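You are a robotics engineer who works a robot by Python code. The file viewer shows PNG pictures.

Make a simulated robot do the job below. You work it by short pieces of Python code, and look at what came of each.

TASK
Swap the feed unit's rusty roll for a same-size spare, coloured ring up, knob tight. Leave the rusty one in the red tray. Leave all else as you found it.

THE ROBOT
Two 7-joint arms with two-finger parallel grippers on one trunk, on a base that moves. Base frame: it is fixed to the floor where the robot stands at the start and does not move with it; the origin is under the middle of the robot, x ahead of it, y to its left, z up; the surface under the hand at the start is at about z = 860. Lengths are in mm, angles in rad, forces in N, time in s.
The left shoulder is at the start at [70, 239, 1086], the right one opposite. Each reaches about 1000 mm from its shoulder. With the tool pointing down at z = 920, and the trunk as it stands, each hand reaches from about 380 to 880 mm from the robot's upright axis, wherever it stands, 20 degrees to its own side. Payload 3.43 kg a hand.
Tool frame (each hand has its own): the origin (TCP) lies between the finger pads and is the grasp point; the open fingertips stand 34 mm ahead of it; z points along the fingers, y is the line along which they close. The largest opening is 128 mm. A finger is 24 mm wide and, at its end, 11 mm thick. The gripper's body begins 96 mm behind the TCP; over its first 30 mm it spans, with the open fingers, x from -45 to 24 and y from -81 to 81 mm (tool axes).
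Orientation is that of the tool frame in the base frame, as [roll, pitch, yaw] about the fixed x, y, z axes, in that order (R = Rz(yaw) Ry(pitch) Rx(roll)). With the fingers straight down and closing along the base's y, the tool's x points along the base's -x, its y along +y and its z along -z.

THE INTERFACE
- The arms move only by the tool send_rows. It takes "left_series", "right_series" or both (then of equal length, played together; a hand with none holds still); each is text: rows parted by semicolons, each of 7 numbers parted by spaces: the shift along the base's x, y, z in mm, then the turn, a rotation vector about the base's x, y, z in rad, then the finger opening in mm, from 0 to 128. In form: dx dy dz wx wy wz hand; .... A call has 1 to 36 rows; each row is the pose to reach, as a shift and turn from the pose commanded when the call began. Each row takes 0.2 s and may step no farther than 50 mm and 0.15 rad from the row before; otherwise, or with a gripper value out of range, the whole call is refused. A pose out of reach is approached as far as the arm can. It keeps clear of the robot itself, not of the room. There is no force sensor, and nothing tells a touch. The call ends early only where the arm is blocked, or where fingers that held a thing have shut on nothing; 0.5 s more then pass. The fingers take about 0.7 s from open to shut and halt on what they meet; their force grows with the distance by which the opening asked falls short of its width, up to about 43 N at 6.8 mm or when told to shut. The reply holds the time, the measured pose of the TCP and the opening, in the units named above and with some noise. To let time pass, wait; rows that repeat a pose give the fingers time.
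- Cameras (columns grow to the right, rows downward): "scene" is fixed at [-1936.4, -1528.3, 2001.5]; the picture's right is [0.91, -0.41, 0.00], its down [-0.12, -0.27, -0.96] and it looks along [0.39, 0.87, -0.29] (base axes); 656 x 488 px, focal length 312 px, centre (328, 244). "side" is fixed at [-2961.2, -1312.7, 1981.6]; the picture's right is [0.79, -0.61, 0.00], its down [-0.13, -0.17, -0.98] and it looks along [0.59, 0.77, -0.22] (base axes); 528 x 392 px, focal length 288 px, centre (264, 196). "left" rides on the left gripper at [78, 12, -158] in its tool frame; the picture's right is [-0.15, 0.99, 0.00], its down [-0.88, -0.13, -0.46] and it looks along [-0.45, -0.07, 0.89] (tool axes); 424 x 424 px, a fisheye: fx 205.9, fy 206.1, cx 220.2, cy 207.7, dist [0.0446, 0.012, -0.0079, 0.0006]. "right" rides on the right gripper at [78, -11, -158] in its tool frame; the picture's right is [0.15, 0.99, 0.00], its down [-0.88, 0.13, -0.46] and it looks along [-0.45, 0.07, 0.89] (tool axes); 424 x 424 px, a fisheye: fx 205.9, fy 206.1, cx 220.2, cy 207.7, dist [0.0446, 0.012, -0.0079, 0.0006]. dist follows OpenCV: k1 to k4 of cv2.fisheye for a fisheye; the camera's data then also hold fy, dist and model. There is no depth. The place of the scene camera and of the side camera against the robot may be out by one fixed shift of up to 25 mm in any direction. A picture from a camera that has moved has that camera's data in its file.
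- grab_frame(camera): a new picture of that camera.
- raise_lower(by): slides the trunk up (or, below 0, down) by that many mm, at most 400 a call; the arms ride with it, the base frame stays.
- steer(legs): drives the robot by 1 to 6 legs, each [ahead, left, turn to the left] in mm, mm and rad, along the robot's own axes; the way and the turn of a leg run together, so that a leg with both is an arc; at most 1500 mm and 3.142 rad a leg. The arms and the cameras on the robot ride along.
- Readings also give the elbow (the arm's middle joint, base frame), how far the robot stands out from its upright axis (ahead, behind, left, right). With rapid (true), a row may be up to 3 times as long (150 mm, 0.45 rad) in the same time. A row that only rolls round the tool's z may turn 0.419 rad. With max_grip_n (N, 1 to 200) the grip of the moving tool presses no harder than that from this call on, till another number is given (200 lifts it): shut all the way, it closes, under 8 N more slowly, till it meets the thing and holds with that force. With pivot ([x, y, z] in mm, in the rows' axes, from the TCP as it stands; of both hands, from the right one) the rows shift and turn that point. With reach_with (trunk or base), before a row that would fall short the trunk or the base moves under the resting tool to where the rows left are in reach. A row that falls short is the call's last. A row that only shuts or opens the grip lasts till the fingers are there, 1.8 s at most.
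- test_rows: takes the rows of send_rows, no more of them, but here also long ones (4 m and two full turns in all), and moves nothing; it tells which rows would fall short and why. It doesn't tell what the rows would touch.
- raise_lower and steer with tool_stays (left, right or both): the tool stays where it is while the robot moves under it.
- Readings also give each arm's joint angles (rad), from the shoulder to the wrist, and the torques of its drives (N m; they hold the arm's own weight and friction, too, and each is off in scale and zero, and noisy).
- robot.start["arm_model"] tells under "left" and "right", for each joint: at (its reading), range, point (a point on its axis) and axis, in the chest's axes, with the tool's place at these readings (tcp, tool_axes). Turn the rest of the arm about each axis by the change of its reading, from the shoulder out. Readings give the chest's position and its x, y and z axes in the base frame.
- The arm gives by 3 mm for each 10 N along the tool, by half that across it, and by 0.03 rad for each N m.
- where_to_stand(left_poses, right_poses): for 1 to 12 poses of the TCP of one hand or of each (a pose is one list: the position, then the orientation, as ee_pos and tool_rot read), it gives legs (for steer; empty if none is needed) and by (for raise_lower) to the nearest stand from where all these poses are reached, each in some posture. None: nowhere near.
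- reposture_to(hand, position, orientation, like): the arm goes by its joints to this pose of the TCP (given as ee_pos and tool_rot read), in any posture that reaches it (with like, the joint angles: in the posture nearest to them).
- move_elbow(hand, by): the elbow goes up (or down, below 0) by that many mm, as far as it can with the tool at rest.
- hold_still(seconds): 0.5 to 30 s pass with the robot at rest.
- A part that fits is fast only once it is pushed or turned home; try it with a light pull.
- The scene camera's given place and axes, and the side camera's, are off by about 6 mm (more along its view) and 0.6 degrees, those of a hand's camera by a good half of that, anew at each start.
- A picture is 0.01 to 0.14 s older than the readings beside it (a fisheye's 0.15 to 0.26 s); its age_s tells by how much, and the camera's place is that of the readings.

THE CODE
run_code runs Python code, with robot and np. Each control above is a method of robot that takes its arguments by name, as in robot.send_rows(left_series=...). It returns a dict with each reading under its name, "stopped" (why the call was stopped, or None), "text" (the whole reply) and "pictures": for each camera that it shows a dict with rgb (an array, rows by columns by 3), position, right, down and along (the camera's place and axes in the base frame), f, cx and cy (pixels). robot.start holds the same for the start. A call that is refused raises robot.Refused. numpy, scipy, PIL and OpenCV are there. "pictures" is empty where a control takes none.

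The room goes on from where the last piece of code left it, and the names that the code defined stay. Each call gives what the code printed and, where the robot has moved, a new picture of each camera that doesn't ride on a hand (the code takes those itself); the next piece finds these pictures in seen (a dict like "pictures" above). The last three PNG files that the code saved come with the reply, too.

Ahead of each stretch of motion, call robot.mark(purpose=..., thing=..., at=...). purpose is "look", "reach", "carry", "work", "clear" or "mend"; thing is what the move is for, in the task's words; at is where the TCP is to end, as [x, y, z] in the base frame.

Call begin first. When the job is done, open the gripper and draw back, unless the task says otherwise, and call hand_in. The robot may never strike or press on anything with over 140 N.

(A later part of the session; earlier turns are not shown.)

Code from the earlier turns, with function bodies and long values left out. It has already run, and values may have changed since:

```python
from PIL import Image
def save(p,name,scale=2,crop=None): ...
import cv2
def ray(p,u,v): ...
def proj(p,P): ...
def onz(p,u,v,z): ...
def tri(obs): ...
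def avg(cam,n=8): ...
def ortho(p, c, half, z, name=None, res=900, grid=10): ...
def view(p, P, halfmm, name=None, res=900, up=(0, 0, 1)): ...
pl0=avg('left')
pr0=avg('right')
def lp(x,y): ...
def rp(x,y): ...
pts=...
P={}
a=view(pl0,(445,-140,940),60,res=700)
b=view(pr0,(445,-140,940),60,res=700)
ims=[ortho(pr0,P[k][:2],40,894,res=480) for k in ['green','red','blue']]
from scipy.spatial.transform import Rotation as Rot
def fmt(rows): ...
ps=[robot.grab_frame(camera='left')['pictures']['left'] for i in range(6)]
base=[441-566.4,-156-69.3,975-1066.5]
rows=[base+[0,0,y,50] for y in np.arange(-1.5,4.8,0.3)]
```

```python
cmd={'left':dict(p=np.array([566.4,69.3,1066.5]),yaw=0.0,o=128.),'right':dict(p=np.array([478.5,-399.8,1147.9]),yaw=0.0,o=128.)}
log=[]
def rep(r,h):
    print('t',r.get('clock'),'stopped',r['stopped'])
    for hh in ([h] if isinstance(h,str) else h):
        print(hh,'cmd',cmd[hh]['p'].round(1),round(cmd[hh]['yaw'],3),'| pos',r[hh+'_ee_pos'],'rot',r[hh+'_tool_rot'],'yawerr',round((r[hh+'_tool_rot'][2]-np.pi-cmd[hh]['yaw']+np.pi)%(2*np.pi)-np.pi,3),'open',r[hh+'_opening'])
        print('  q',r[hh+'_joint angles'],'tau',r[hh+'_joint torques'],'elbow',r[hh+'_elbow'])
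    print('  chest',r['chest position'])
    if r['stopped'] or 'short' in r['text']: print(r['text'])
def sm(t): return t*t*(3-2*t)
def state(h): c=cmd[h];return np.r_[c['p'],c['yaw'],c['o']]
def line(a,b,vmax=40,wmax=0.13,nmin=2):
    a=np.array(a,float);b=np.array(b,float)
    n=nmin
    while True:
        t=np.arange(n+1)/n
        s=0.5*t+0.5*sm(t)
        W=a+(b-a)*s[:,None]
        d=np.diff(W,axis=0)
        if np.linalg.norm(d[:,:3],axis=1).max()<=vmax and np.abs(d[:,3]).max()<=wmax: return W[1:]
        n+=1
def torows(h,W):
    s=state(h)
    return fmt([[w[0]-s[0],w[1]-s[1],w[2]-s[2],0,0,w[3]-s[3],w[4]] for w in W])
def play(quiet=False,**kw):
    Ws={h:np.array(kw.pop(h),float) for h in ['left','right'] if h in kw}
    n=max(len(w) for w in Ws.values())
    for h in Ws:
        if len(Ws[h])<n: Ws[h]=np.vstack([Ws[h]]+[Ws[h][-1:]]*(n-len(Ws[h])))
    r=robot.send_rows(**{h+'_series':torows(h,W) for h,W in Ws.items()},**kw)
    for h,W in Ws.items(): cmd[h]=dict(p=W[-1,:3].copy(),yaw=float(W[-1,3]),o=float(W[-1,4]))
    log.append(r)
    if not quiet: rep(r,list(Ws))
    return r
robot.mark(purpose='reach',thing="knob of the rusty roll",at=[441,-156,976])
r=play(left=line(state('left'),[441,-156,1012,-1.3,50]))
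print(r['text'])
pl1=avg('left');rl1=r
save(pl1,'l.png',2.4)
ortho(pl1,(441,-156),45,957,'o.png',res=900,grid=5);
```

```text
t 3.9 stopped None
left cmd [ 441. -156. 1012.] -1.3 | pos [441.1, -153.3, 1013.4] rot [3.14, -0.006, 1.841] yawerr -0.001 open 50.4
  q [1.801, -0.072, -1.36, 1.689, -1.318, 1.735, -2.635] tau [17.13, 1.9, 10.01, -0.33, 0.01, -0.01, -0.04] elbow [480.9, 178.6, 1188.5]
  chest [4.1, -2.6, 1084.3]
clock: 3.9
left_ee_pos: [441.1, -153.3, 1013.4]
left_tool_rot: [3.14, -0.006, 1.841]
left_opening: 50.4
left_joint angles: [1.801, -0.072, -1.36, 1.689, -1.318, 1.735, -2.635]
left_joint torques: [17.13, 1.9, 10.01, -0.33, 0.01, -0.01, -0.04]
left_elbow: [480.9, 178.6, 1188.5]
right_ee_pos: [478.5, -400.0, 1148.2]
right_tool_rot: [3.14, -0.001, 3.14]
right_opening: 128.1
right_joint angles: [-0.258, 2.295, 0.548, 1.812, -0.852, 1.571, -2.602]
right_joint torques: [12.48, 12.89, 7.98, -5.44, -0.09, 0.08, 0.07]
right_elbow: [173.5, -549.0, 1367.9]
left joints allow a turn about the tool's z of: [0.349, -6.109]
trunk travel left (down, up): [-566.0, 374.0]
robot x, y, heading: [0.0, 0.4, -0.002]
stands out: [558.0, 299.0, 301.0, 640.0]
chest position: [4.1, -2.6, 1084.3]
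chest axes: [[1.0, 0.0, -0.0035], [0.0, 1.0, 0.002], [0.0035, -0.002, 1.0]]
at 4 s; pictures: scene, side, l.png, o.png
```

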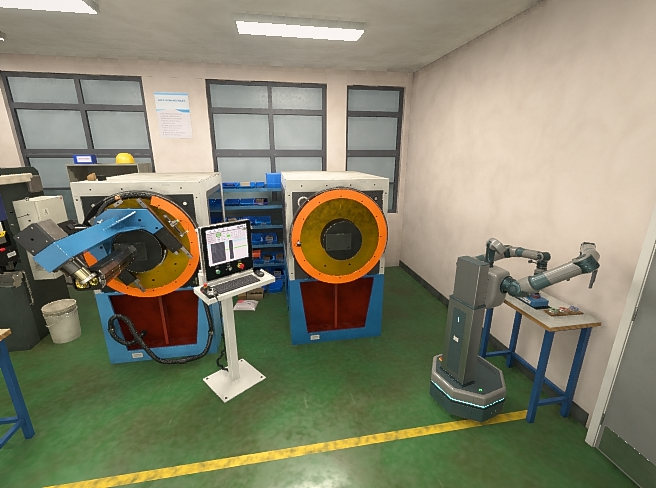

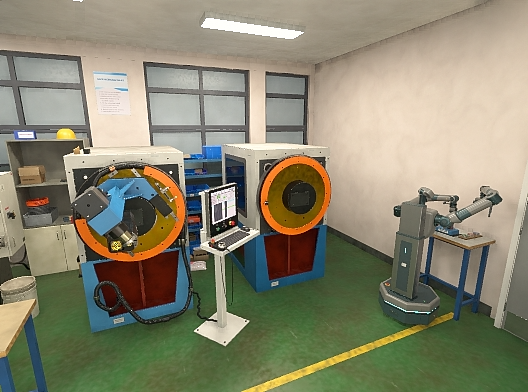

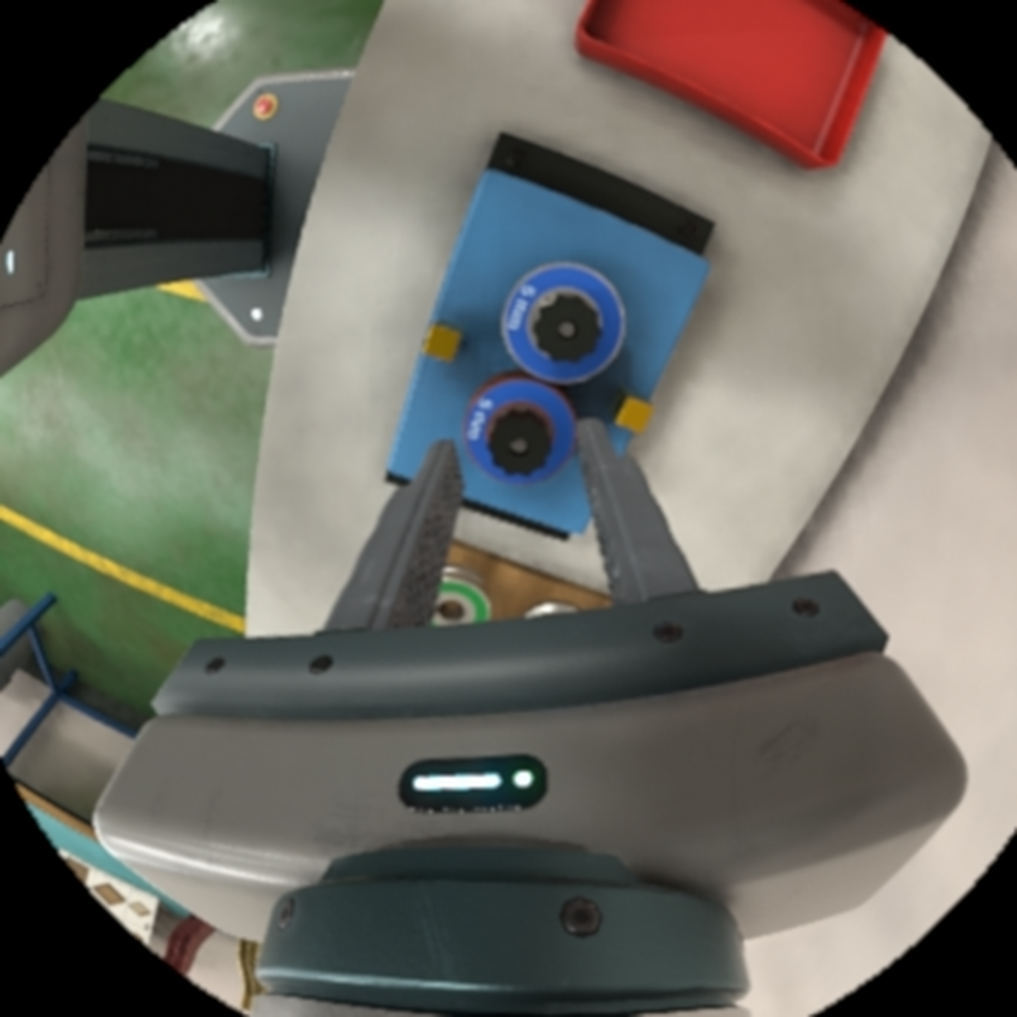

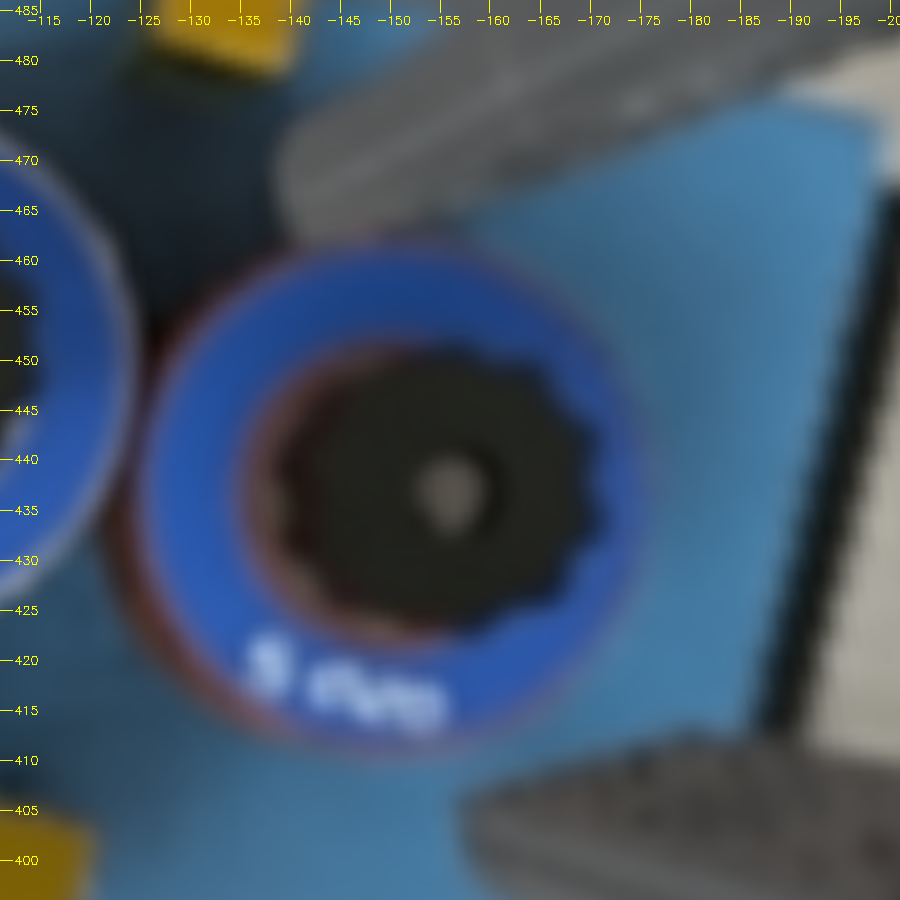

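```python
def Rof(r,h): return Rot.from_euler('xyz',r[h+'_tool_rot']).as_matrix()
for p,r_,h in [(pl0,robot.start,'left'),(pl1,rl1,'left'),(pr0,robot.start,'right')]:
    Rm=Rof(r_,h)
    print(h,(Rm.T@(p['position']-r_[h+'_ee_pos'])).round(2),(Rm.T@p['right']).round(4),(Rm.T@p['down']).round(4),(Rm.T@p['along']).round(4))
def zoom(p,box,sc,name=None,gain=1.0):
    im=Image.fromarray((np.asarray(p['rgb'])*gain).clip(0,255).astype('uint8')).crop(box)
    im=np.array(im.resize((im.width*sc,im.height*sc),Image.BICUBIC))
    for u in range((box[0]//10+1)*10,box[2],10):
        x=int((u-box[0]+.5)*sc);cv2.line(im,(x,0),(x,8),(255,255,0),1);cv2.putText(im,str(u),(x-12,20),0,.4,(255,255,0),1)
    for v in range((box[1]//10+1)*10,box[3],10):
        y=int((v-box[1]+.5)*sc);cv2.line(im,(0,y),(8,y),(255,255,0),1);cv2.putText(im,str(v),(10,y+4),0,.4,(255,255,0),1)
    if name: Image.fromarray(im).save(name)
    return im
def fingers_overlay(p,r_,h,box,sc,name):
    im=zoom(p,box,sc,gain=1.3)
    Rm=Rof(r_,h);t=np.array(r_[h+'_ee_pos']);o=r_[h+'_opening']/2
    def pp(X): 
        uv=proj(p,t+Rm@np.array(X,float));return tuple(((uv-box[:2]+.5)*sc).round().astype(int).tolist())
    for s in (-1,1):
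        for a,b in [((12,s*o,34),(12,s*o,-60)),((-12,s*o,34),(-12,s*o,-60)),((12,s*o,34),(-12,s*o,34)),((12,s*o,34),(12,s*(o+11),34))]:
            cv2.line(im,pp(a),pp(b),(255,0,0),1)
    Image.fromarray(im).save(name)
fingers_overlay(pl1,rl1,'left',(130,150,300,280),7,'a.png')
fingers_overlay(pl0,robot.start,'left',(70,150,380,290),5,'b.png')
fingers_overlay(pr0,robot.start,'right',(60,150,370,300),5,'c.png')
```

```text
left [  76.72   12.35 -157.14] [-0.1449  0.9894 -0.0013] [-0.8805 -0.1296 -0.4559] [-0.4513 -0.0649  0.8901]
left [  78.24   11.9  -156.71] [-0.1461  0.9893  0.0018] [-0.8802 -0.129  -0.4569] [-0.4518 -0.0683  0.8895]
right [  76.94   -9.07 -159.04] [1.486e-01 9.889e-01 8.000e-04] [-0.8804  0.1326 -0.4552] [-0.4503  0.0669  0.8904]
at 4 s; pictures: a.png, b.png, c.png
```

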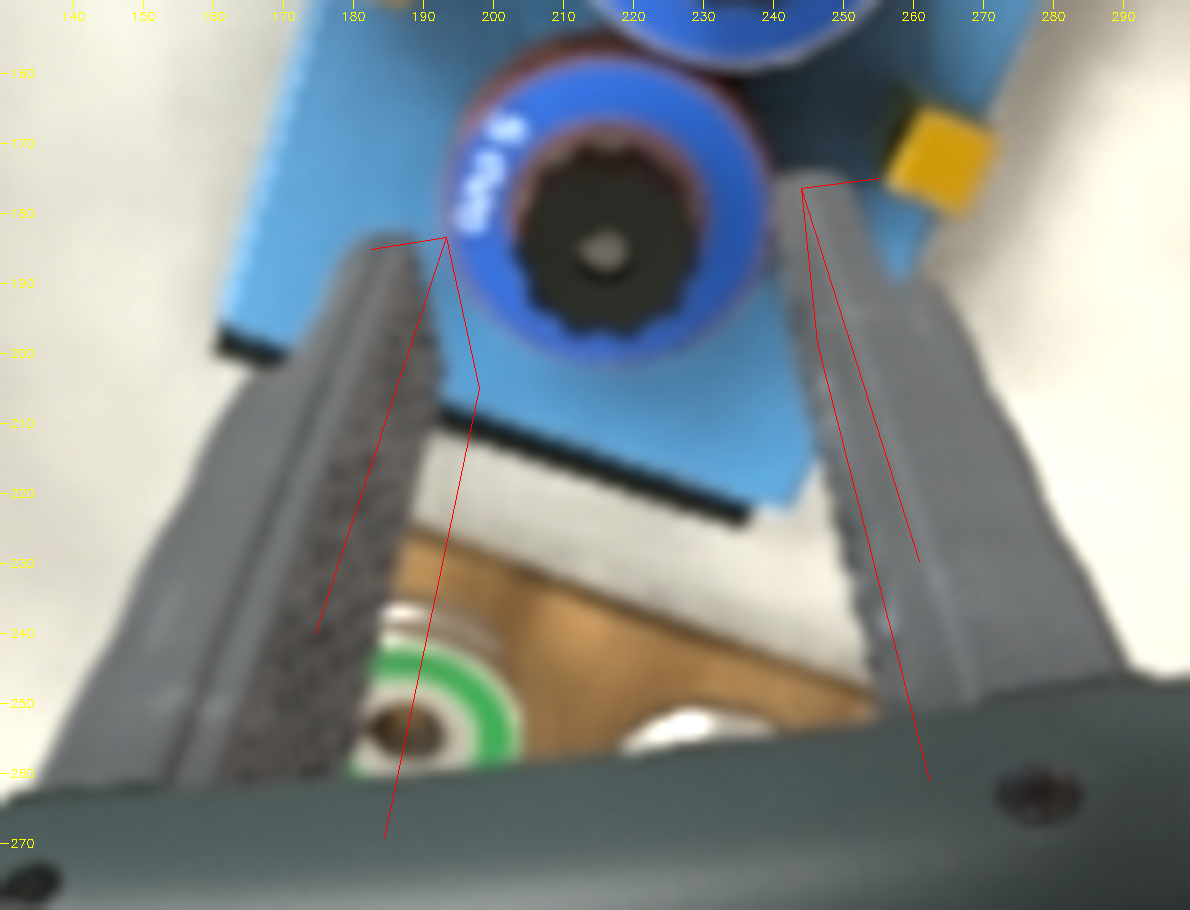

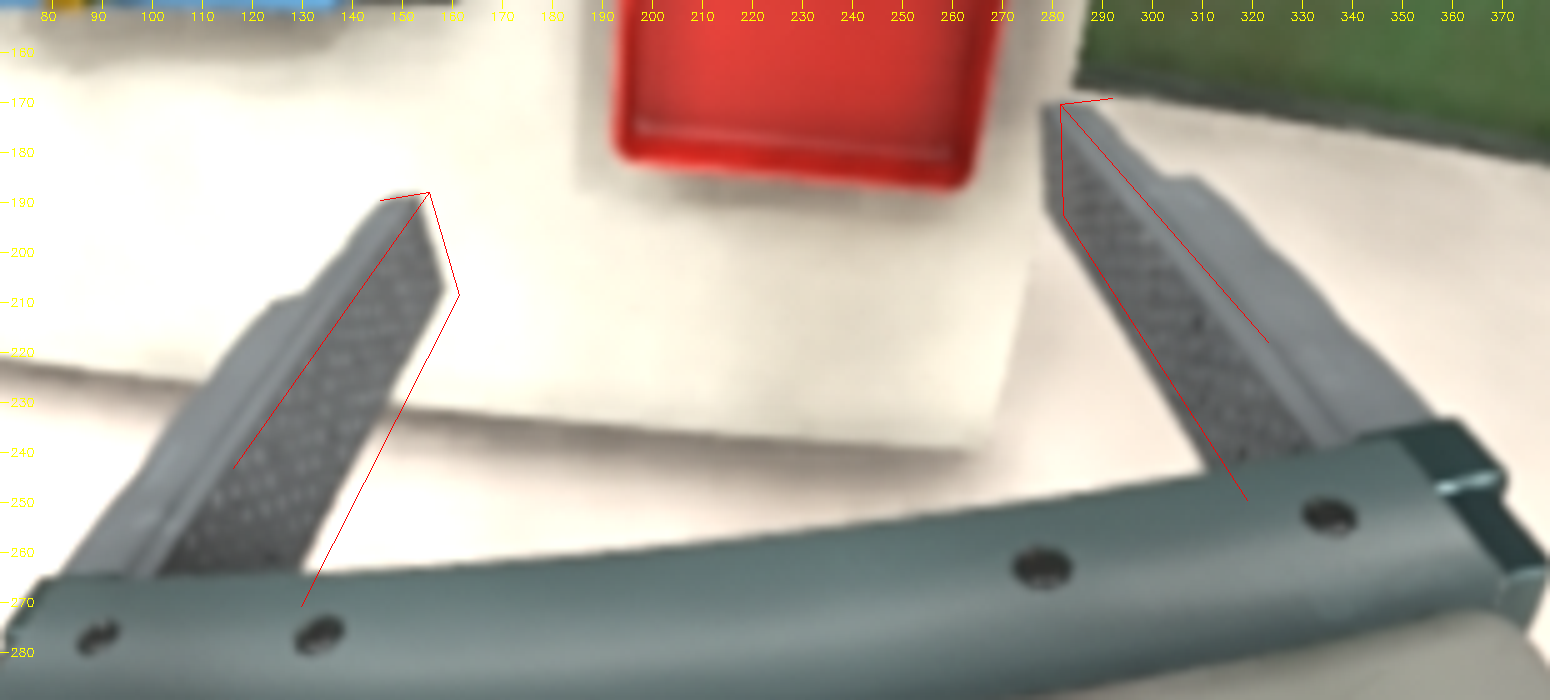

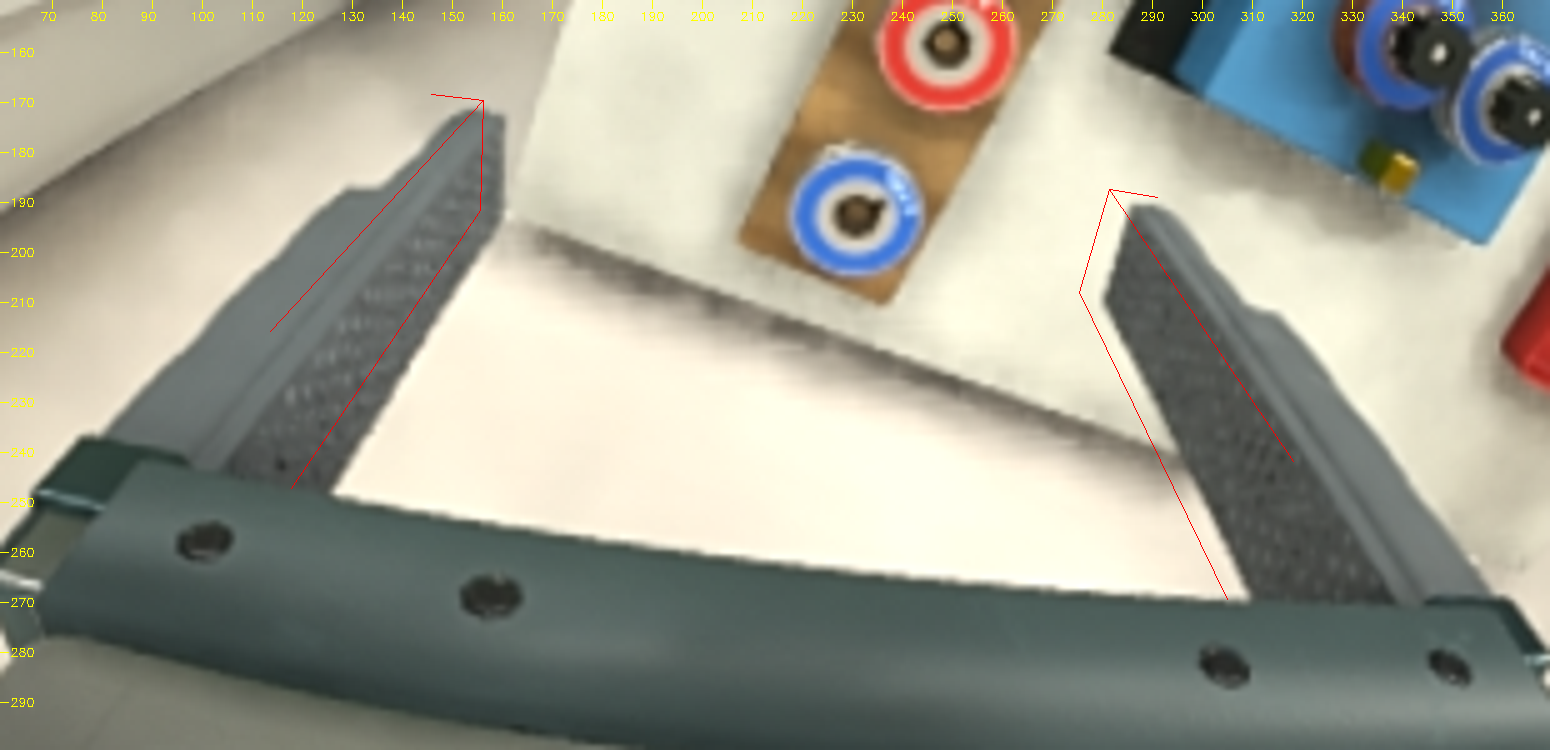

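```python
pr1=avg('right');print(pr0['position'],pr1['position'],pr0['along'],pr1['along'],pr0['right'],pr1['right'])
from scipy.optimize import least_squares
from scipy.ndimage import map_coordinates, gaussian_filter
def blob(p,u,v,rad,dark=True):
    g=np.asarray(p['rgb']).mean(2)
    for it in range(4):
        yy,xx=np.mgrid[:g.shape[0],:g.shape[1]]
        rr=np.hypot(xx-u,yy-v);m=rr<rad
        ring=(rr>=rad-1)&(rr<rad+1)
        A=np.c_[np.ones(ring.sum()),xx[ring]-u,yy[ring]-v];c=np.linalg.lstsq(A,g[ring],rcond=None)[0]
        bg=c[0]+c[1]*(xx-u)+c[2]*(yy-v)
        w=(bg-g) if dark else (g-bg)
        mx=w[m].max();w=np.clip((w/mx-.3)/.4,0,1)*m
        u=(w*xx).sum()/w.sum();v=(w*yy).sum()/w.sum()
    return np.array([u,v])
scrL=[blob(pl0,*q,8) for q in [(89,277),(133,276.5),(278,263),(335.5,253)]]
scrR=[blob(pr0,*q,8) for q in [(100.5,258),(158,269),(304.5,282.5),(349.5,283)]]
print(np.round(scrL,2),np.round(scrR,2))
def samp(p,X,fn):
    uv=proj(p,X);rgb=np.asarray(p['rgb']).astype(float)
    g=fn(rgb)
    return map_coordinates(g,[uv[...,1],uv[...,0]],order=3,mode='nearest')
blue=lambda c:(c[...,2]-0.5*(c[...,0]+c[...,1]))
def circ_edges(p,c,z,r,sign,fn=blue,win=3.5,angs=None,n=72):
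    c=np.array(c[:2],float)
    A=np.arange(n)*2*np.pi/n if angs is None else angs
    for it in range(4):
        rs=np.arange(r-win,r+win,0.1)
        X=np.stack([c[0]+np.cos(A)[:,None]*rs,c[1]+np.sin(A)[:,None]*rs,np.full((len(A),len(rs)),z)],-1)
        g=np.gradient(samp(p,X,fn),axis=1)*sign*10
        i=g.argmax(1);st=g.max(1);ok=(i>2)&(i<len(rs)-3)&(st>0.4*np.percentile(st,75))
        E=X[np.arange(len(A)),i][ok]
        s=least_squares(lambda q:np.hypot(E[:,0]-q[0],E[:,1]-q[1])-q[2],[c[0],c[1],r],loss='cauchy',f_scale=0.3)
        c=s.x[:2];r=s.x[2];win=max(2.0,win*.7)
    good=np.abs(s.fun)<0.7
    return c,r,proj(p,E[good]),good.sum(),s.fun[good].std()
for nm,p,cs in [('pl0',pl0,[(441,-156),(455,-99)]),('pr0',pr0,[(441,-156),(455,-99)]),('pl1',pl1,[(436,-156),(450,-99)])]:
    for c in cs:
        o=circ_edges(p,c,938.5,27,-1);i=circ_edges(p,o[0],938.5,17.5,1)
        print(nm,o[0].round(2),round(o[1],2),o[3:],i[0].round(2),round(i[1],2),i[3:])
zoom(pl1,(150,40,310,230),6,'a.png');zoom(pl0,(10,60,180,220),7,'b.png');zoom(pr0,(240,90,424,240),7,'c.png');
```

```text
[ 401.7 -409.  1307. ] [ 401.9 -409.4 1307.3] [ 0.4495  0.0676 -0.8907] [ 0.4485  0.0684 -0.8912] [-1.470e-01  9.891e-01  9.000e-04] [-0.147   0.9891  0.0019]
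[[ 89.08 277.08]
 [133.41 276.36]
 [278.02 263.08]
 [335.48 252.76]] [[100.5  257.6 ]
 [157.58 268.97]
 [304.47 282.98]
 [349.48 282.96]]
pl0 [ 441.27 -156.47] 25.96 (np.int64(39), np.float64(0.1560208415995399)) [ 441.23 -157.3 ] 16.85 (np.int64(47), np.float64(0.18568756233185002))
pl0 [ 454.65 -101.52] 26.44 (np.int64(54), np.float64(0.17373600110616733)) [ 455.19 -101.28] 17.07 (np.int64(47), np.float64(0.18696441778497583))
pr0 [ 441.1  -154.54] 27.01 (np.int64(50), np.float64(0.2143692791577415)) [ 441.47 -154.34] 17.35 (np.int64(49), np.float64(0.20732271688272672))
pr0 [455.02 -98.11] 25.58 (np.int64(39), np.float64(0.17085857610534813)) [455.36 -96.64] 17.35 (np.int64(48), np.float64(0.2373635367219605))
pl1 [ 436.9  -156.31] 26.48 (np.int64(57), np.float64(0.165265127432986)) [ 437.03 -156.88] 17.1 (np.int64(50), np.float64(0.20096981103359093))
pl1 [ 450.59 -100.87] 26.48 (np.int64(72), np.float64(0.1652088520203399)) [ 451.06 -100.79] 17.33 (np.int64(68), np.float64(0.16580138140967443))
at 4 s; pictures: a.png, b.png, c.png
```

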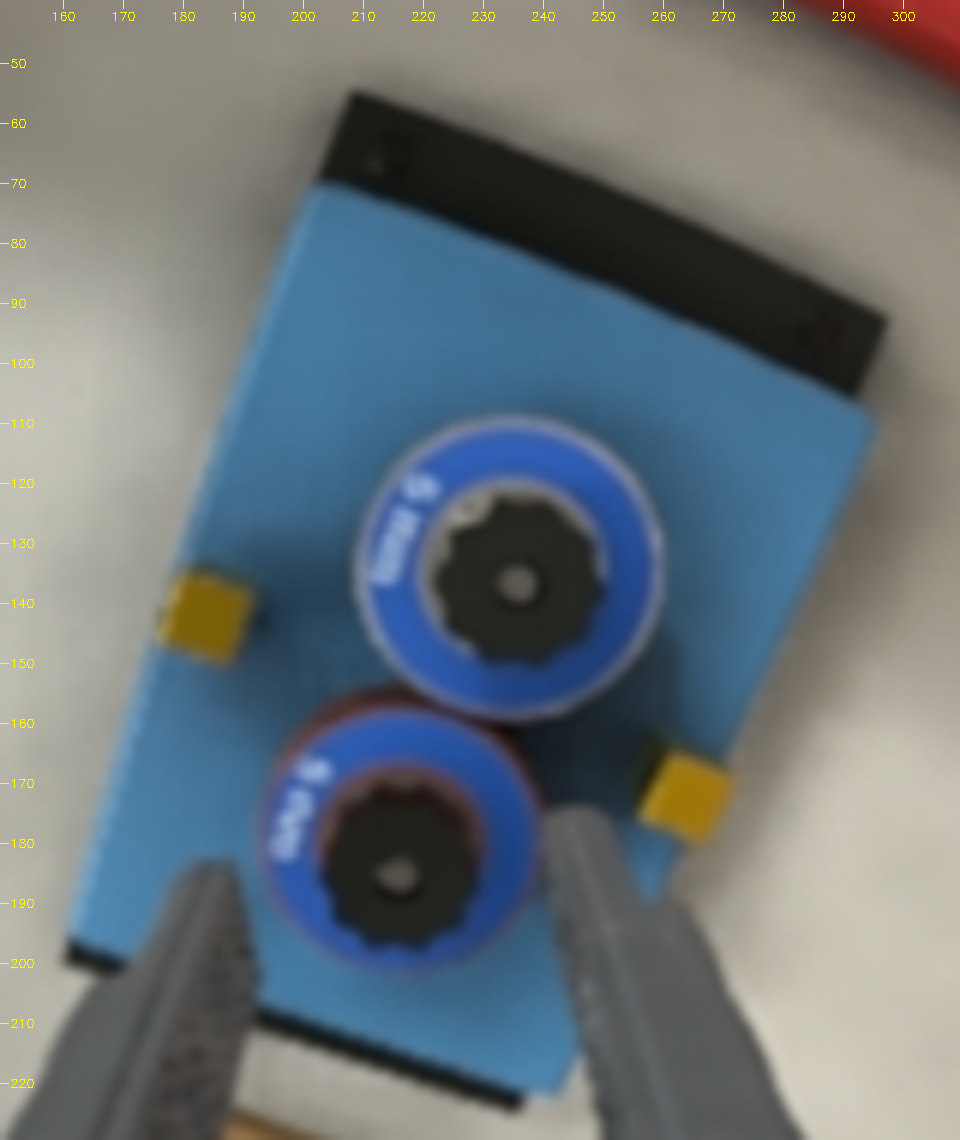

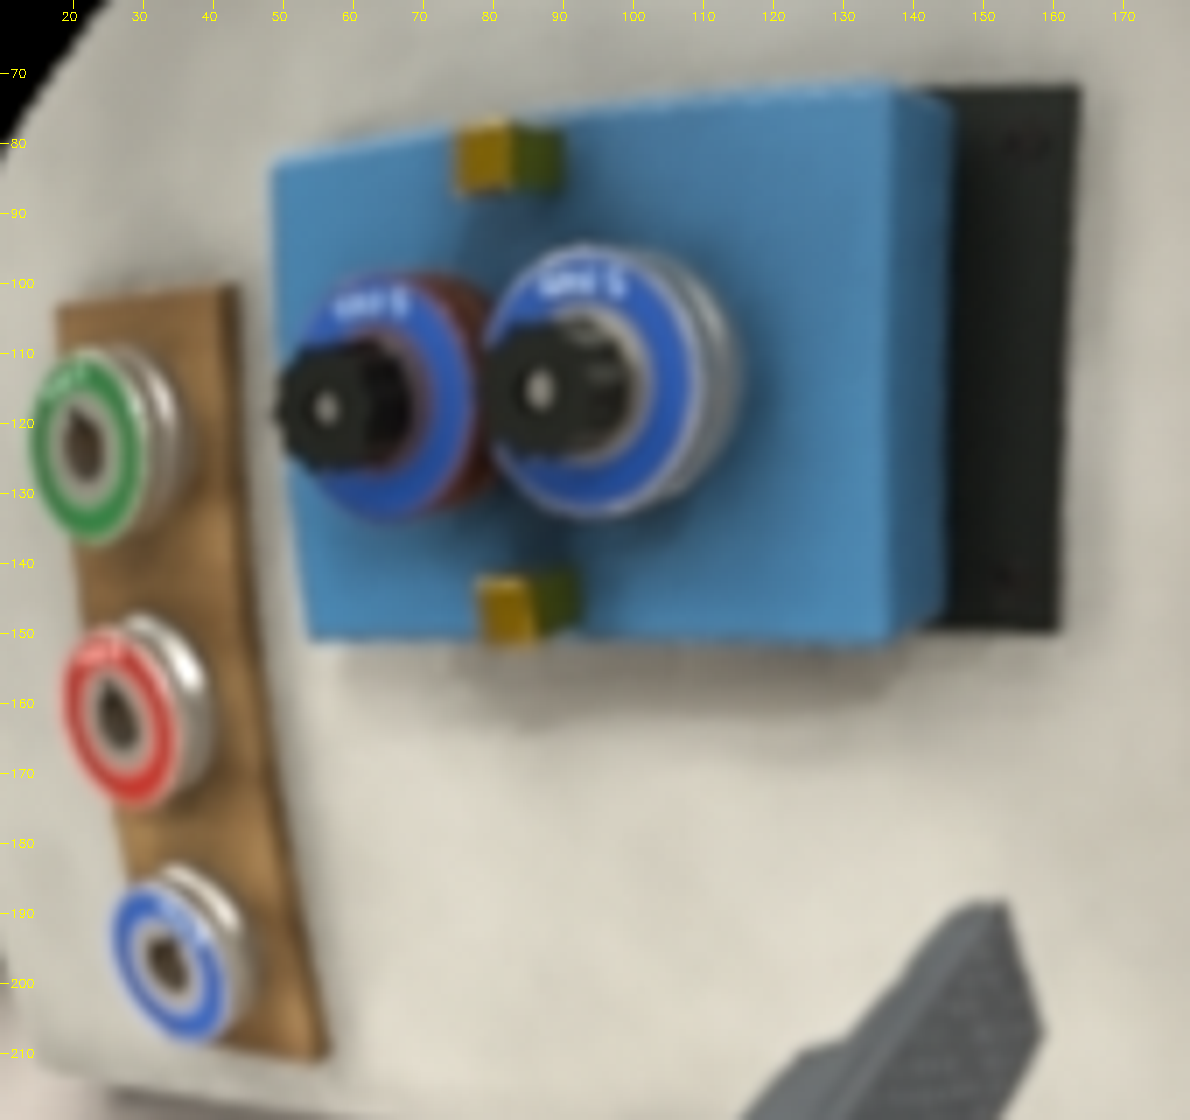

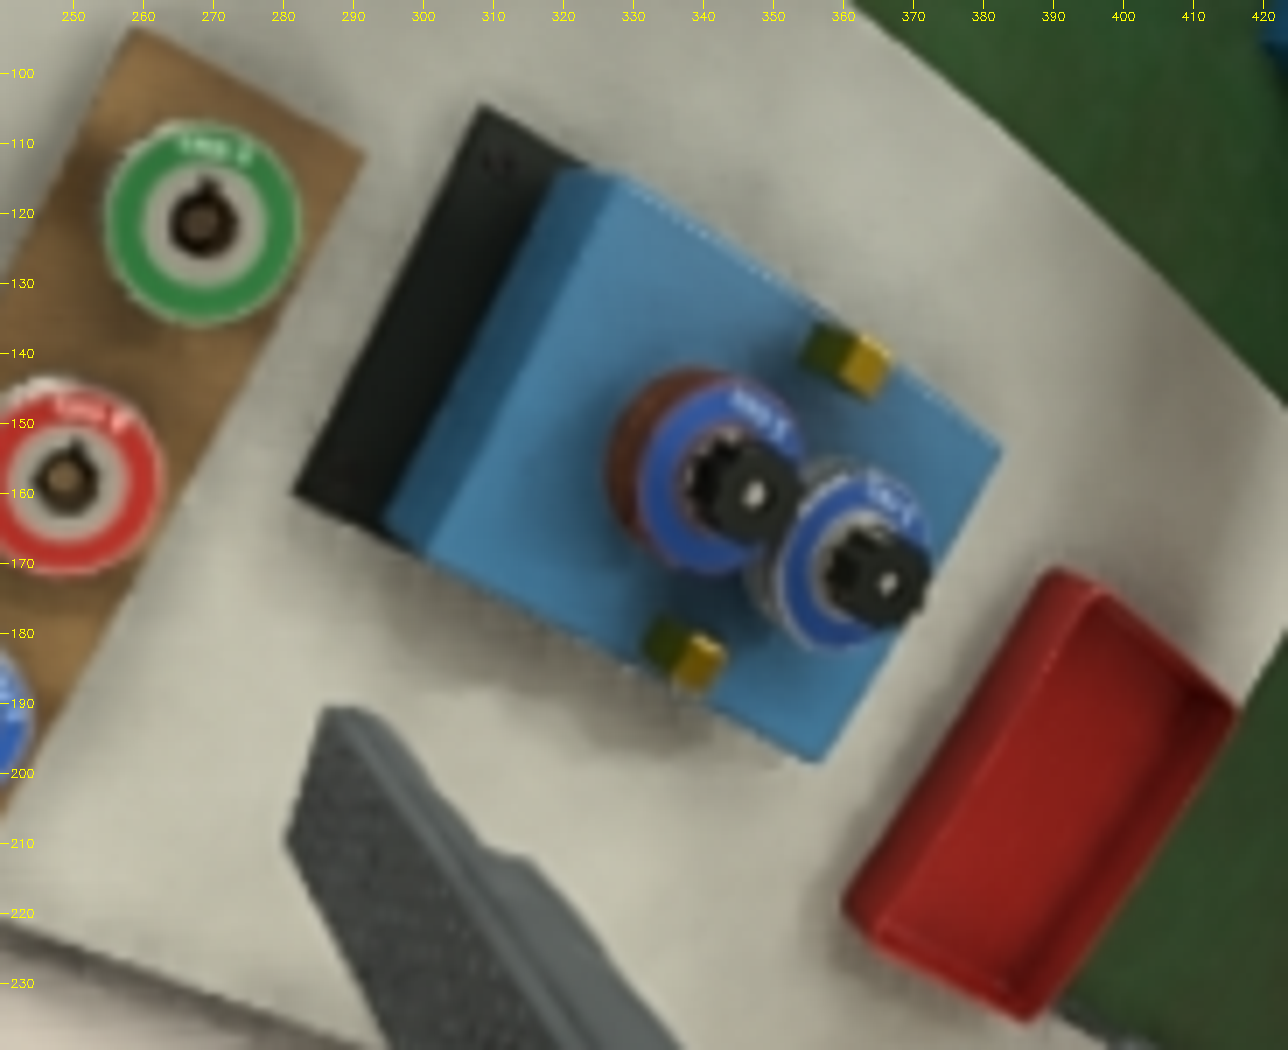

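```python
def orth(M): u,s,vt=np.linalg.svd(M);return u@vt
Mn={'left':(np.array([77.8,11.5,-157.8]),orth(np.array([[-0.1468,0.9892,0.0],[-0.8804,-0.1306,-0.456],[-0.451,-0.0669,0.890]]).T)),
    'right':(np.array([77.8,-11.5,-157.8]),orth(np.array([[0.1468,0.9892,0.0],[-0.8804,0.1306,-0.456],[-0.451,0.0669,0.890]]).T))}
def camR(p): return orth(np.array([p['right'],p['down'],p['along']]).T)
def toolpose(p,h):
    Rt=camR(p)@Mn[h][1].T
    return np.array(p['position'])-Rt@Mn[h][0],Rt
def applyd(p,d):
    Rc=camR(p);q=dict(p);q['position']=np.array(p['position'])+Rc@d[:3]
    R2=Rc@Rot.from_rotvec(d[3:]).as_matrix();q['right'],q['down'],q['along']=R2.T
    return q
def toolcam(h,p=None):
    q=dict(p if p is not None else pl0);q['position']=Mn[h][0];q['right'],q['down'],q['along']=Mn[h][1].T;return q
for p,h in [(pl0,'left'),(pl1,'left'),(pr0,'right'),(pr1,'right')]:
    t,Rt=toolpose(p,h);print(t.round(1),Rot.from_matrix(Rt).as_euler('xyz').round(4))
pics={'pl0':(pl0,'left'),'pl1':(pl1,'left'),'pr0':(pr0,'right')}
def za(x,y): return np.array([150+x/6-.5,40+y/6-.5])
def zb(x,y): return np.array([10+x/7-.5,60+y/7-.5])
def zc(x,y): return np.array([240+x/7-.5,90+y/7-.5])
obs=[] # (pic,name,uv,sigma)
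def add(pic,**kw):
    for k,v in kw.items(): obs.append((pic,k,np.array(v[0],float),v[1]))
add('pl1',knobR=(blob(pl1,*za(398,874),6,False),.3),knobL=(blob(pl1,*za(517,583),6,False),.3),post_near=(za(205,618),.4),post_far=(za(687,797),.4),c_near_L=(za(316,182),.7),c_far_L=(za(877,420),.7),c_near_R=(za(68,938),.7),c_far_R=(za(559,1098),.7),pl_near=(za(353,89),.5),pl_far=(za(890,317),.5))
add('pl0',knobR=(blob(pl0,*zb(327,408),4,False),.3),knobL=(blob(pl0,*zb(540,389),4.5,False),.3),post_near=(zb(485,158),.4),post_far=(zb(507,612),.4),c_near_L=(zb(891,82),.7),c_far_L=(zb(888,645),.7),c_near_R=(zb(271,163),.7),c_far_R=(zb(310,640),.7),pl_near=(zb(1083,85),.7),pl_far=(zb(1060,634),.7))
add('pr0',knobR=(blob(pr0,*zc(755,494),4,False),.3),knobL=(blob(pr0,*zc(888,582),4,False),.3),post_near=(zc(867,367),.4),post_far=(zc(701,662),.4),c_near_L=(zc(1003,450),.7),c_far_L=(zc(820,765),.7),c_near_R=(zc(623,174),.7),c_far_R=(zc(424,558),.7))
obs=[o for o in obs if not o[1].startswith('pl_')]
def ringobs(pic,name,c,z,fn=blue,sig=.25,p=None):
    p=p or pics[pic][0]
    o=circ_edges(p,c,z,26.6,-1,fn);i=circ_edges(p,o[0],z,17.2,1,fn)
    cc=(o[0]+i[0])/2;print(pic,name,o[0].round(2),round(o[1],2),o[3],i[0].round(2),round(i[1],2),i[3])
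    obs.append((pic,name,proj(p,[*cc,z]),sig))
ringobs('pl0','ringR',(441,-156),938.5,sig=.4);ringobs('pl0','ringL',(455,-101),938.5,sig=.4)
ringobs('pr0','ringR',(441,-155),938.5,sig=.4);ringobs('pr0','ringL',(455,-98),938.5,sig=.4)
ringobs('pl1','ringR',(437,-156),938.5);ringobs('pl1','ringL',(451,-101),938.5)
redf=lambda c:(c[...,0]-0.5*(c[...,2]+c[...,1]));greenf=lambda c:(c[...,1]-0.5*(c[...,2]+c[...,0]))
for pic in ['pl0','pr0']:
    for k,fn in [('green',greenf),('red',redf),('blue',blue)]: ringobs(pic,k,P[k][:2],894.5,fn,sig=.3)
tipobs=[('left',50.4,-1,1,(188.6,183.3),.7),('left',50.4,-1,-1,(193.0,203.5),.7),('left',50.4,1,1,(240.0,174.8),.9),
('left',128,-1,1,(153.2,188.5),.6),('left',128,-1,-1,(158.7,207.0),.6),('left',128,1,1,(277.7,170.3),.6),('left',128,1,-1,(278.3,191.2),.6),
('right',128,-1,1,(160.5,172.5),.6),('right',128,-1,-1,(160.5,193.3),.6),('right',128,1,1,(285.3,190.5),.6),('right',128,1,-1,(280.3,209.3),.6)]
P['ringR']=np.array([441,-156,939.]);P['ringL']=np.array([455,-99,939.])
coax=[('knobR','ringR'),('knobL','ringL')]
samez=[('ringR','ringL'),('knobR','knobL'),('post_near','post_far'),('green','red'),('red','blue'),('c_near_L','c_far_L'),('c_near_L','c_near_R'),('c_near_L','c_far_R')]
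def BA(verbose=True):
    global D,DP
    names=sorted({o[1] for o in obs});pn=list(pics)
    x0=np.r_[np.zeros(12),[11.5,34,0, 18,-85,35,63],np.zeros(6*len(pn)),np.concatenate([P[n] for n in names])]
    def unpack(x):
        d={'left':x[:6],'right':x[6:12]};g=x[12:19];dp={n:x[19+6*i:25+6*i] for i,n in enumerate(pn)}
        o=19+6*len(pn);W={n:x[o+3*i:o+3*i+3] for i,n in enumerate(names)}
        return d,g,dp,W
    def f(x,show=False):
        d,g,dp,W=unpack(x);res=[]
        for h in d: res+=[d[h][:3]/2.5,d[h][3:]/0.006]
        res+=[[(g[0]-11.5)/.7,(g[1]-34)/.7,g[2]/.5]]
        C={}
        for n in pn:
            res+=[dp[n][:3]/.3,dp[n][3:]/.0007];C[n]=applyd(pics[n][0],d[pics[n][1]]+dp[n])
        for pic,k,uv,s in obs:
            e=proj(C[pic],W[k])-uv;res.append(e/s)
            if show and np.abs(e/s).max()>1.5: print('res',pic,k,e.round(2))
        T={h:applyd(toolcam(h),d[h]) for h in d}
        for h,o,sy,sx,uv,s in tipobs:
            e=proj(T[h],[sx*g[0],sy*(o/2+g[2]),g[1]])-uv;res.append(e/s)
            if show: print('tip',h,o,sy,sx,e.round(2))
        for h,sc in [('left',scrL),('right',scrR)]:
            for uv,y in zip(sc,[-g[6],-g[5],g[5],g[6]]):
                e=proj(T[h],[g[3],y,g[4]])-uv;res.append(e/.3)
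                if show: print('scr',h,e.round(2))
        for a,b in coax: 
            if a in W and b in W: res.append((W[a][:2]-W[b][:2])/.4)
        for a,b in samez: 
            if a in W and b in W: res.append([(W[a][2]-W[b][2])/.2])
        return np.concatenate(res)
    s=least_squares(f,x0,x_scale='jac',loss='soft_l1',f_scale=2)
    d,g,dp,W=unpack(s.x);sd=np.sqrt(np.diag(np.linalg.pinv(s.jac.T@s.jac)));ds,gs,_,Ws=unpack(sd)
    D=d;DP=dp;P.update(W)
    if verbose: f(s.x,True)
    print('cost',s.cost,len(s.fun)-len(x0))
    for h in d: print(h,d[h].round(4),ds[h].round(4))
    print(g.round(2))
    for n in names: print(n,W[n].round(1),Ws[n].round(2))
np.set_printoptions(suppress=True,linewidth=160)
BA()
def cal(p,h): return applyd(p,D[h])
```

```text
[ 567.5   70.5 1065.8] [ 3.1397e+00 -1.8000e-03 -3.1403e+00]
[ 441.2 -153.  1012.4] [-3.1412 -0.0052  1.8417]
[ 479.2 -397.4 1149.1] [ 3.1409e+00 -1.7000e-03 -3.1414e+00]
[ 479.3 -397.6 1149.3] [ 3.1401e+00 -2.8000e-03 -3.1414e+00]
pl0 ringR [ 441.27 -156.47] 25.96 39 [ 441.23 -157.3 ] 16.85 47
pl0 ringL [ 454.65 -101.53] 26.44 55 [ 455.19 -101.29] 17.07 47
pr0 ringR [ 441.1  -154.54] 27.01 50 [ 441.47 -154.35] 17.34 49
pr0 ringL [455.02 -98.11] 25.58 39 [455.36 -96.66] 17.34 48
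pl1 ringR [ 436.89 -156.31] 26.48 57 [ 437.04 -156.88] 17.1 50
pl1 ringL [ 450.58 -100.87] 26.48 72 [ 451.06 -100.79] 17.33 68
pl0 green [ 407.91 -313.69] 26.59 65 [ 408.31 -313.32] 16.89 64
pl0 red [ 487.92 -337.82] 26.78 61 [ 488.48 -337.27] 16.35 69
pl0 blue [ 567.81 -361.42] 27.37 47 [ 567.84 -361.25] 16.54 50
pr0 green [ 408.47 -311.34] 27.04 71 [ 408.68 -311.37] 17.74 67
pr0 red [ 489.57 -335.77] 26.78 71 [ 489.74 -335.77] 17.59 69
pr0 blue [ 570.83 -360.07] 27.26 65 [ 570.66 -360.12] 17.43 66
tip left 50.4 -1 1 [ 0.57 -0.59]
tip left 50.4 -1 -1 [ 0.56 -0.82]
tip left 50.4 1 1 [-0.25  0.8 ]
tip left 128 -1 1 [ 0.26 -0.14]
tip left 128 -1 -1 [0.38 0.45]
tip left 128 1 1 [0.18 0.63]
tip left 128 1 -1 [0.28 0.32]
tip right 128 -1 1 [0.52 0.03]
tip right 128 -1 -1 [-0.12 -0.14]
tip right 128 1 1 [ 1.06 -0.2 ]
tip right 128 1 -1 [0.34 0.15]
scr left [ 0.07 -0.1 ]
scr left [-0.12  0.06]
scr left [-0.01 -0.02]
scr left [-0.05  0.04]
scr right [-0.14  0.31]
scr right [ 0.02 -0.12]
scr right [-0.1  -0.22]
scr right [0.05 0.06]
cost 14.569947175810377 79
left [ 3.8135  0.9993 -2.1769  0.0001  0.0028 -0.0016] [0.4955 0.6588 1.1314 0.0029 0.0023 0.0012]
right [-2.0564 -1.1769 -0.8323 -0.0009 -0.0053 -0.0014] [0.4242 0.6518 1.1357 0.0027 0.002  0.0014]
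[  11.3    34.2     0.41   21.44 -102.75   29.63   53.92]
blue [ 571.4 -364.4  891.4] [0.94 0.89 1.55]
c_far_L [530.7 -57.5 906. ] [0.86 0.85 1.58]
c_far_R [ 489.4 -229.8  905.9] [0.91 1.14 1.58]
c_near_L [407.4 -27.6 906. ] [0.75 0.79 1.58]
c_near_R [ 365.2 -200.3  906. ] [0.88 1.   1.58]
green [ 408.5 -315.4  891.4] [0.71 0.75 1.54]
knobL [ 455.4 -100.3  953.1] [0.42 0.48 1.34]
knobR [ 441.2 -157.6  953.1] [0.44 0.55 1.34]
post_far [ 498.3 -140.8  931.1] [0.59 0.65 1.45]
post_near [ 397.7 -116.5  931.1] [0.52 0.59 1.45]
red [ 490.  -339.9  891.4] [0.77 0.8  1.54]
ringL [ 455.4 -100.5  935.6] [0.42 0.49 1.42]
ringR [ 441.4 -157.6  935.6] [0.45 0.56 1.42]
at 4 s; pictures: none, as the robot has not moved
```

```python
def look(h,n=6):
    p=avg(h,n);t,Rt=toolpose(p,h)
    e=Rot.from_matrix(Rt).as_euler('xyz')
    print(h,'TCP',t.round(2),'zaxis',Rt[:,2].round(4),'yawerr',round((e[2]-np.pi-cmd[h]['yaw']+np.pi)%(2*np.pi)-np.pi,4),'minus cmd',(t-cmd[h]['p']).round(2))
    return p
cmd['left']['p']+=np.array([0.6,2.0,0.0])   # bookkeeping only: align with measured pose
cmd['right']['p']=np.array([479.2,-397.5,1149.2])
r=play(left=line(state('left'),[441.3,-157.6,973.5,-1.18,44],vmax=14))
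pl2=look('left');c=cal(pl2,'left')
save(pl2,'l.png',2.4)
ortho(c,(441,-157),45,935.6,'o.png',res=900,grid=5);
for cc in [(441.3,-157.6),(455.4,-100.4)]:
    o=circ_edges(c,cc,935.6,26.6,-1);i=circ_edges(c,o[0],935.6,17.2,1);print(o[0].round(2),round(o[1],2),o[3:],i[0].round(2),round(i[1],2),i[3:])
for k in ['knobR','knobL']:
    uv=blob(c,*proj(c,P[k]),7,False);print(k,uv,onz(c,*uv,953.1))
```

```text
t 5.3 stopped None
left cmd [ 441.3 -157.6  973.5] -1.18 | pos [440.8, -157.2, 973.2] rot [-3.141, -0.003, 1.964] yawerr 0.002 open 44.2
  q [1.756, -0.075, -1.414, 1.716, -1.37, 1.684, -2.503] tau [16.63, 2.15, 9.33, 0.13, -0.16, -0.16, -0.01] elbow [487.0, 173.7, 1166.4]
  chest [4.0, -2.8, 1084.3]
left TCP [ 441.9  -158.49  975.22] zaxis [-0.0006  0.0023 -1.    ] yawerr 0.0037 minus cmd [ 0.6  -0.89  1.72]
[ 441.91 -158.97] 26.93 (np.int64(30), np.float64(0.1521637029745978)) [ 442.15 -159.82] 17.6 (np.int64(46), np.float64(0.1388194421780754))
[ 455.73 -102.32] 27.14 (np.int64(72), np.float64(0.15819231413282167)) [ 456.26 -102.36] 17.79 (np.int64(57), np.float64(0.15820089586453118))
knobR [215.55644635 194.75279074] [ 441.86991216 -159.07694383  953.1       ]
knobL [246.47190459 141.28381612] [ 455.88077472 -102.28872816  953.1       ]
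at 5 s; pictures: scene, side, l.png, o.png
```

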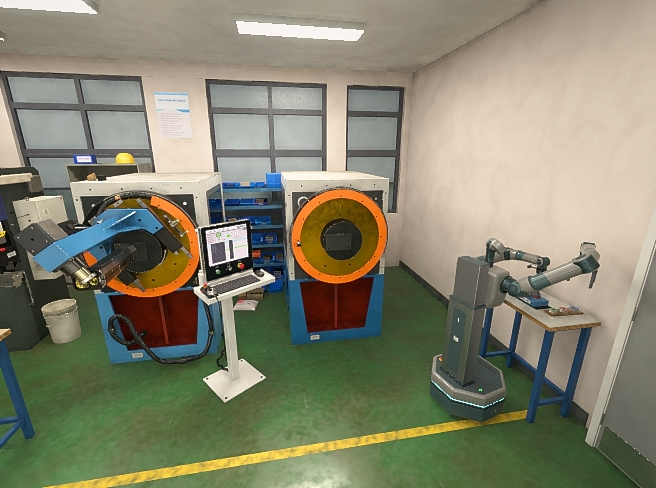

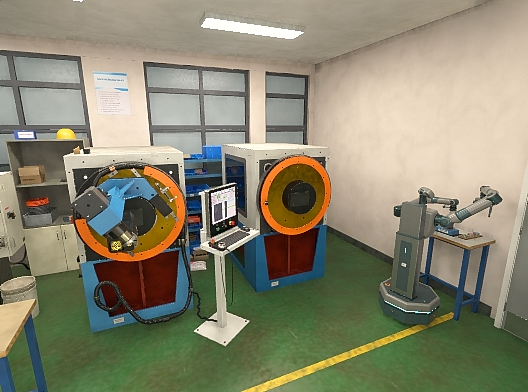

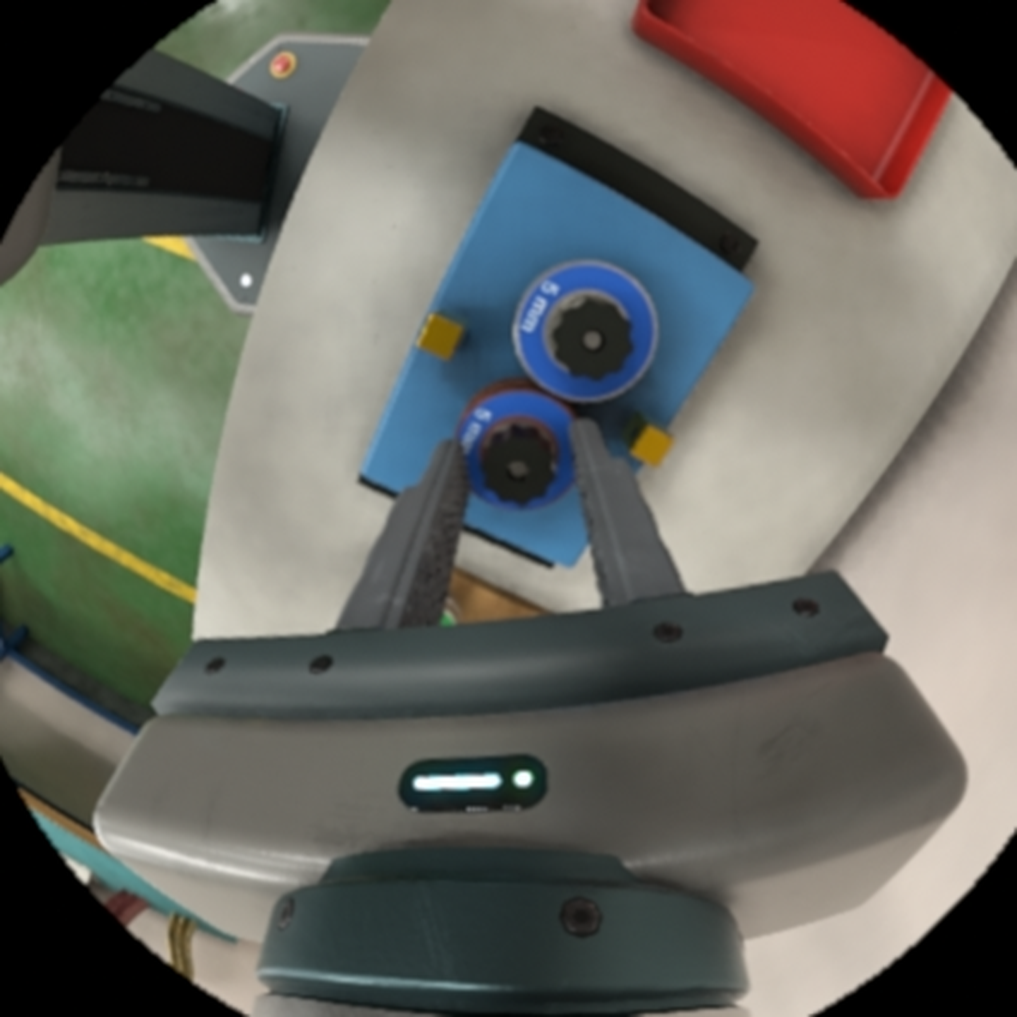

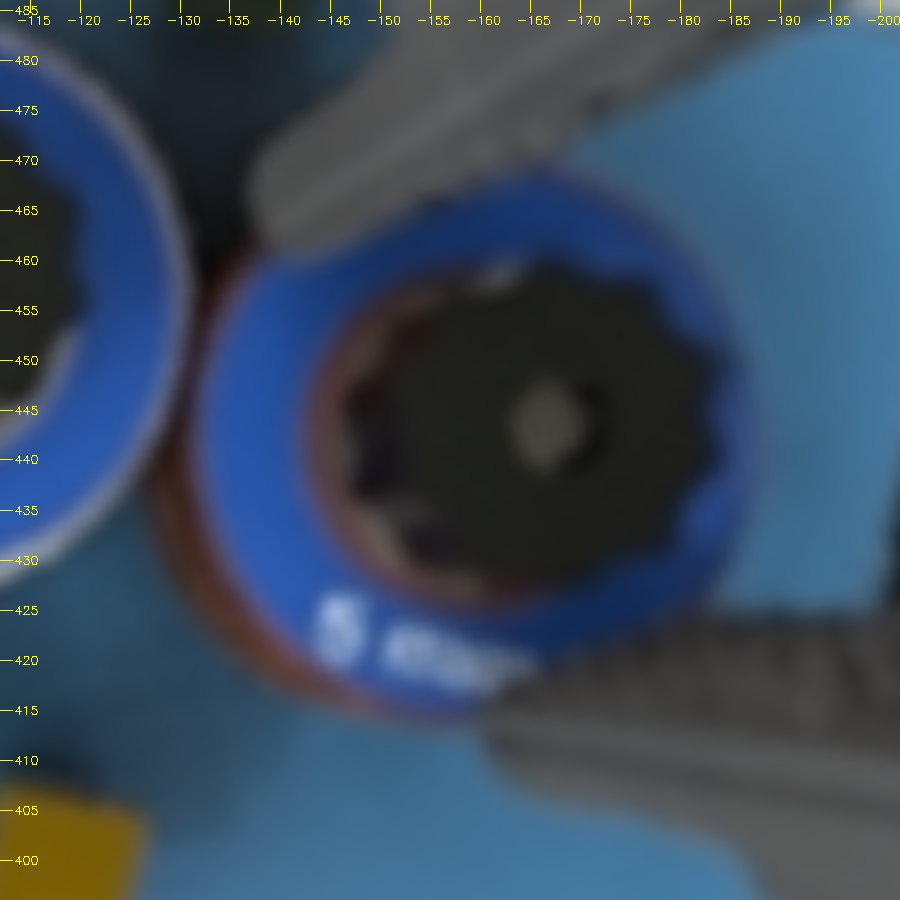

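```python
def grip(h,o,**kw):
    s=state(h);s[4]=o
    return play(**{h:[s]},**kw)
r=grip('left',0)
pl3=look('left')
robot.mark(purpose='work',thing="unscrew the knob of the rusty roll",at=[441,-158,975])
s=state('left');W=[s+[0,0,0,a,0] for a in [0.06,0.16,0.3,0.5,0.75,1.0,1.26]]
r=play(left=W)
pl4=look('left')
box=(175,150,260,235)
Image.fromarray(np.hstack([zoom(p,box,8,gain=1.8) for p in (pl3,pl4)])).save('a.png')
```

```text
t 6.0 stopped None
left cmd [ 441.3 -157.6  973.5] -1.18 | pos [440.7, -157.5, 973.2] rot [-3.141, -0.004, 1.964] yawerr 0.002 open 30.0
  q [1.756, -0.075, -1.414, 1.716, -1.368, 1.684, -2.505] tau [17.04, 2.04, 9.55, -0.95, -0.48, 0.33, -0.05] elbow [487.0, 173.7, 1166.4]
  chest [3.9, -2.9, 1084.3]
left TCP [ 441.72 -158.78  975.15] zaxis [-0.0017  0.0029 -1.    ] yawerr 0.0037 minus cmd [ 0.42 -1.18  1.65]
t 8.0 stopped None
left cmd [ 441.3 -157.6  973.5] 0.08 | pos [441.3, -159.1, 973.8] rot [-3.141, -0.003, -3.063] yawerr -0.001 open 30.0
  q [1.834, -0.065, -1.499, 1.717, -1.302, 1.583, -1.269] tau [16.43, 3.11, 8.19, -0.12, 0.1, 0.62, 0.09] elbow [477.5, 180.7, 1200.1]
  chest [4.4, -3.3, 1084.3]
left TCP [ 441.49 -158.55  974.46] zaxis [-0.0043  0.0003 -1.    ] yawerr 0.0006 minus cmd [ 0.19 -0.95  0.96]
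at 8 s; pictures: scene, side, a.png
```

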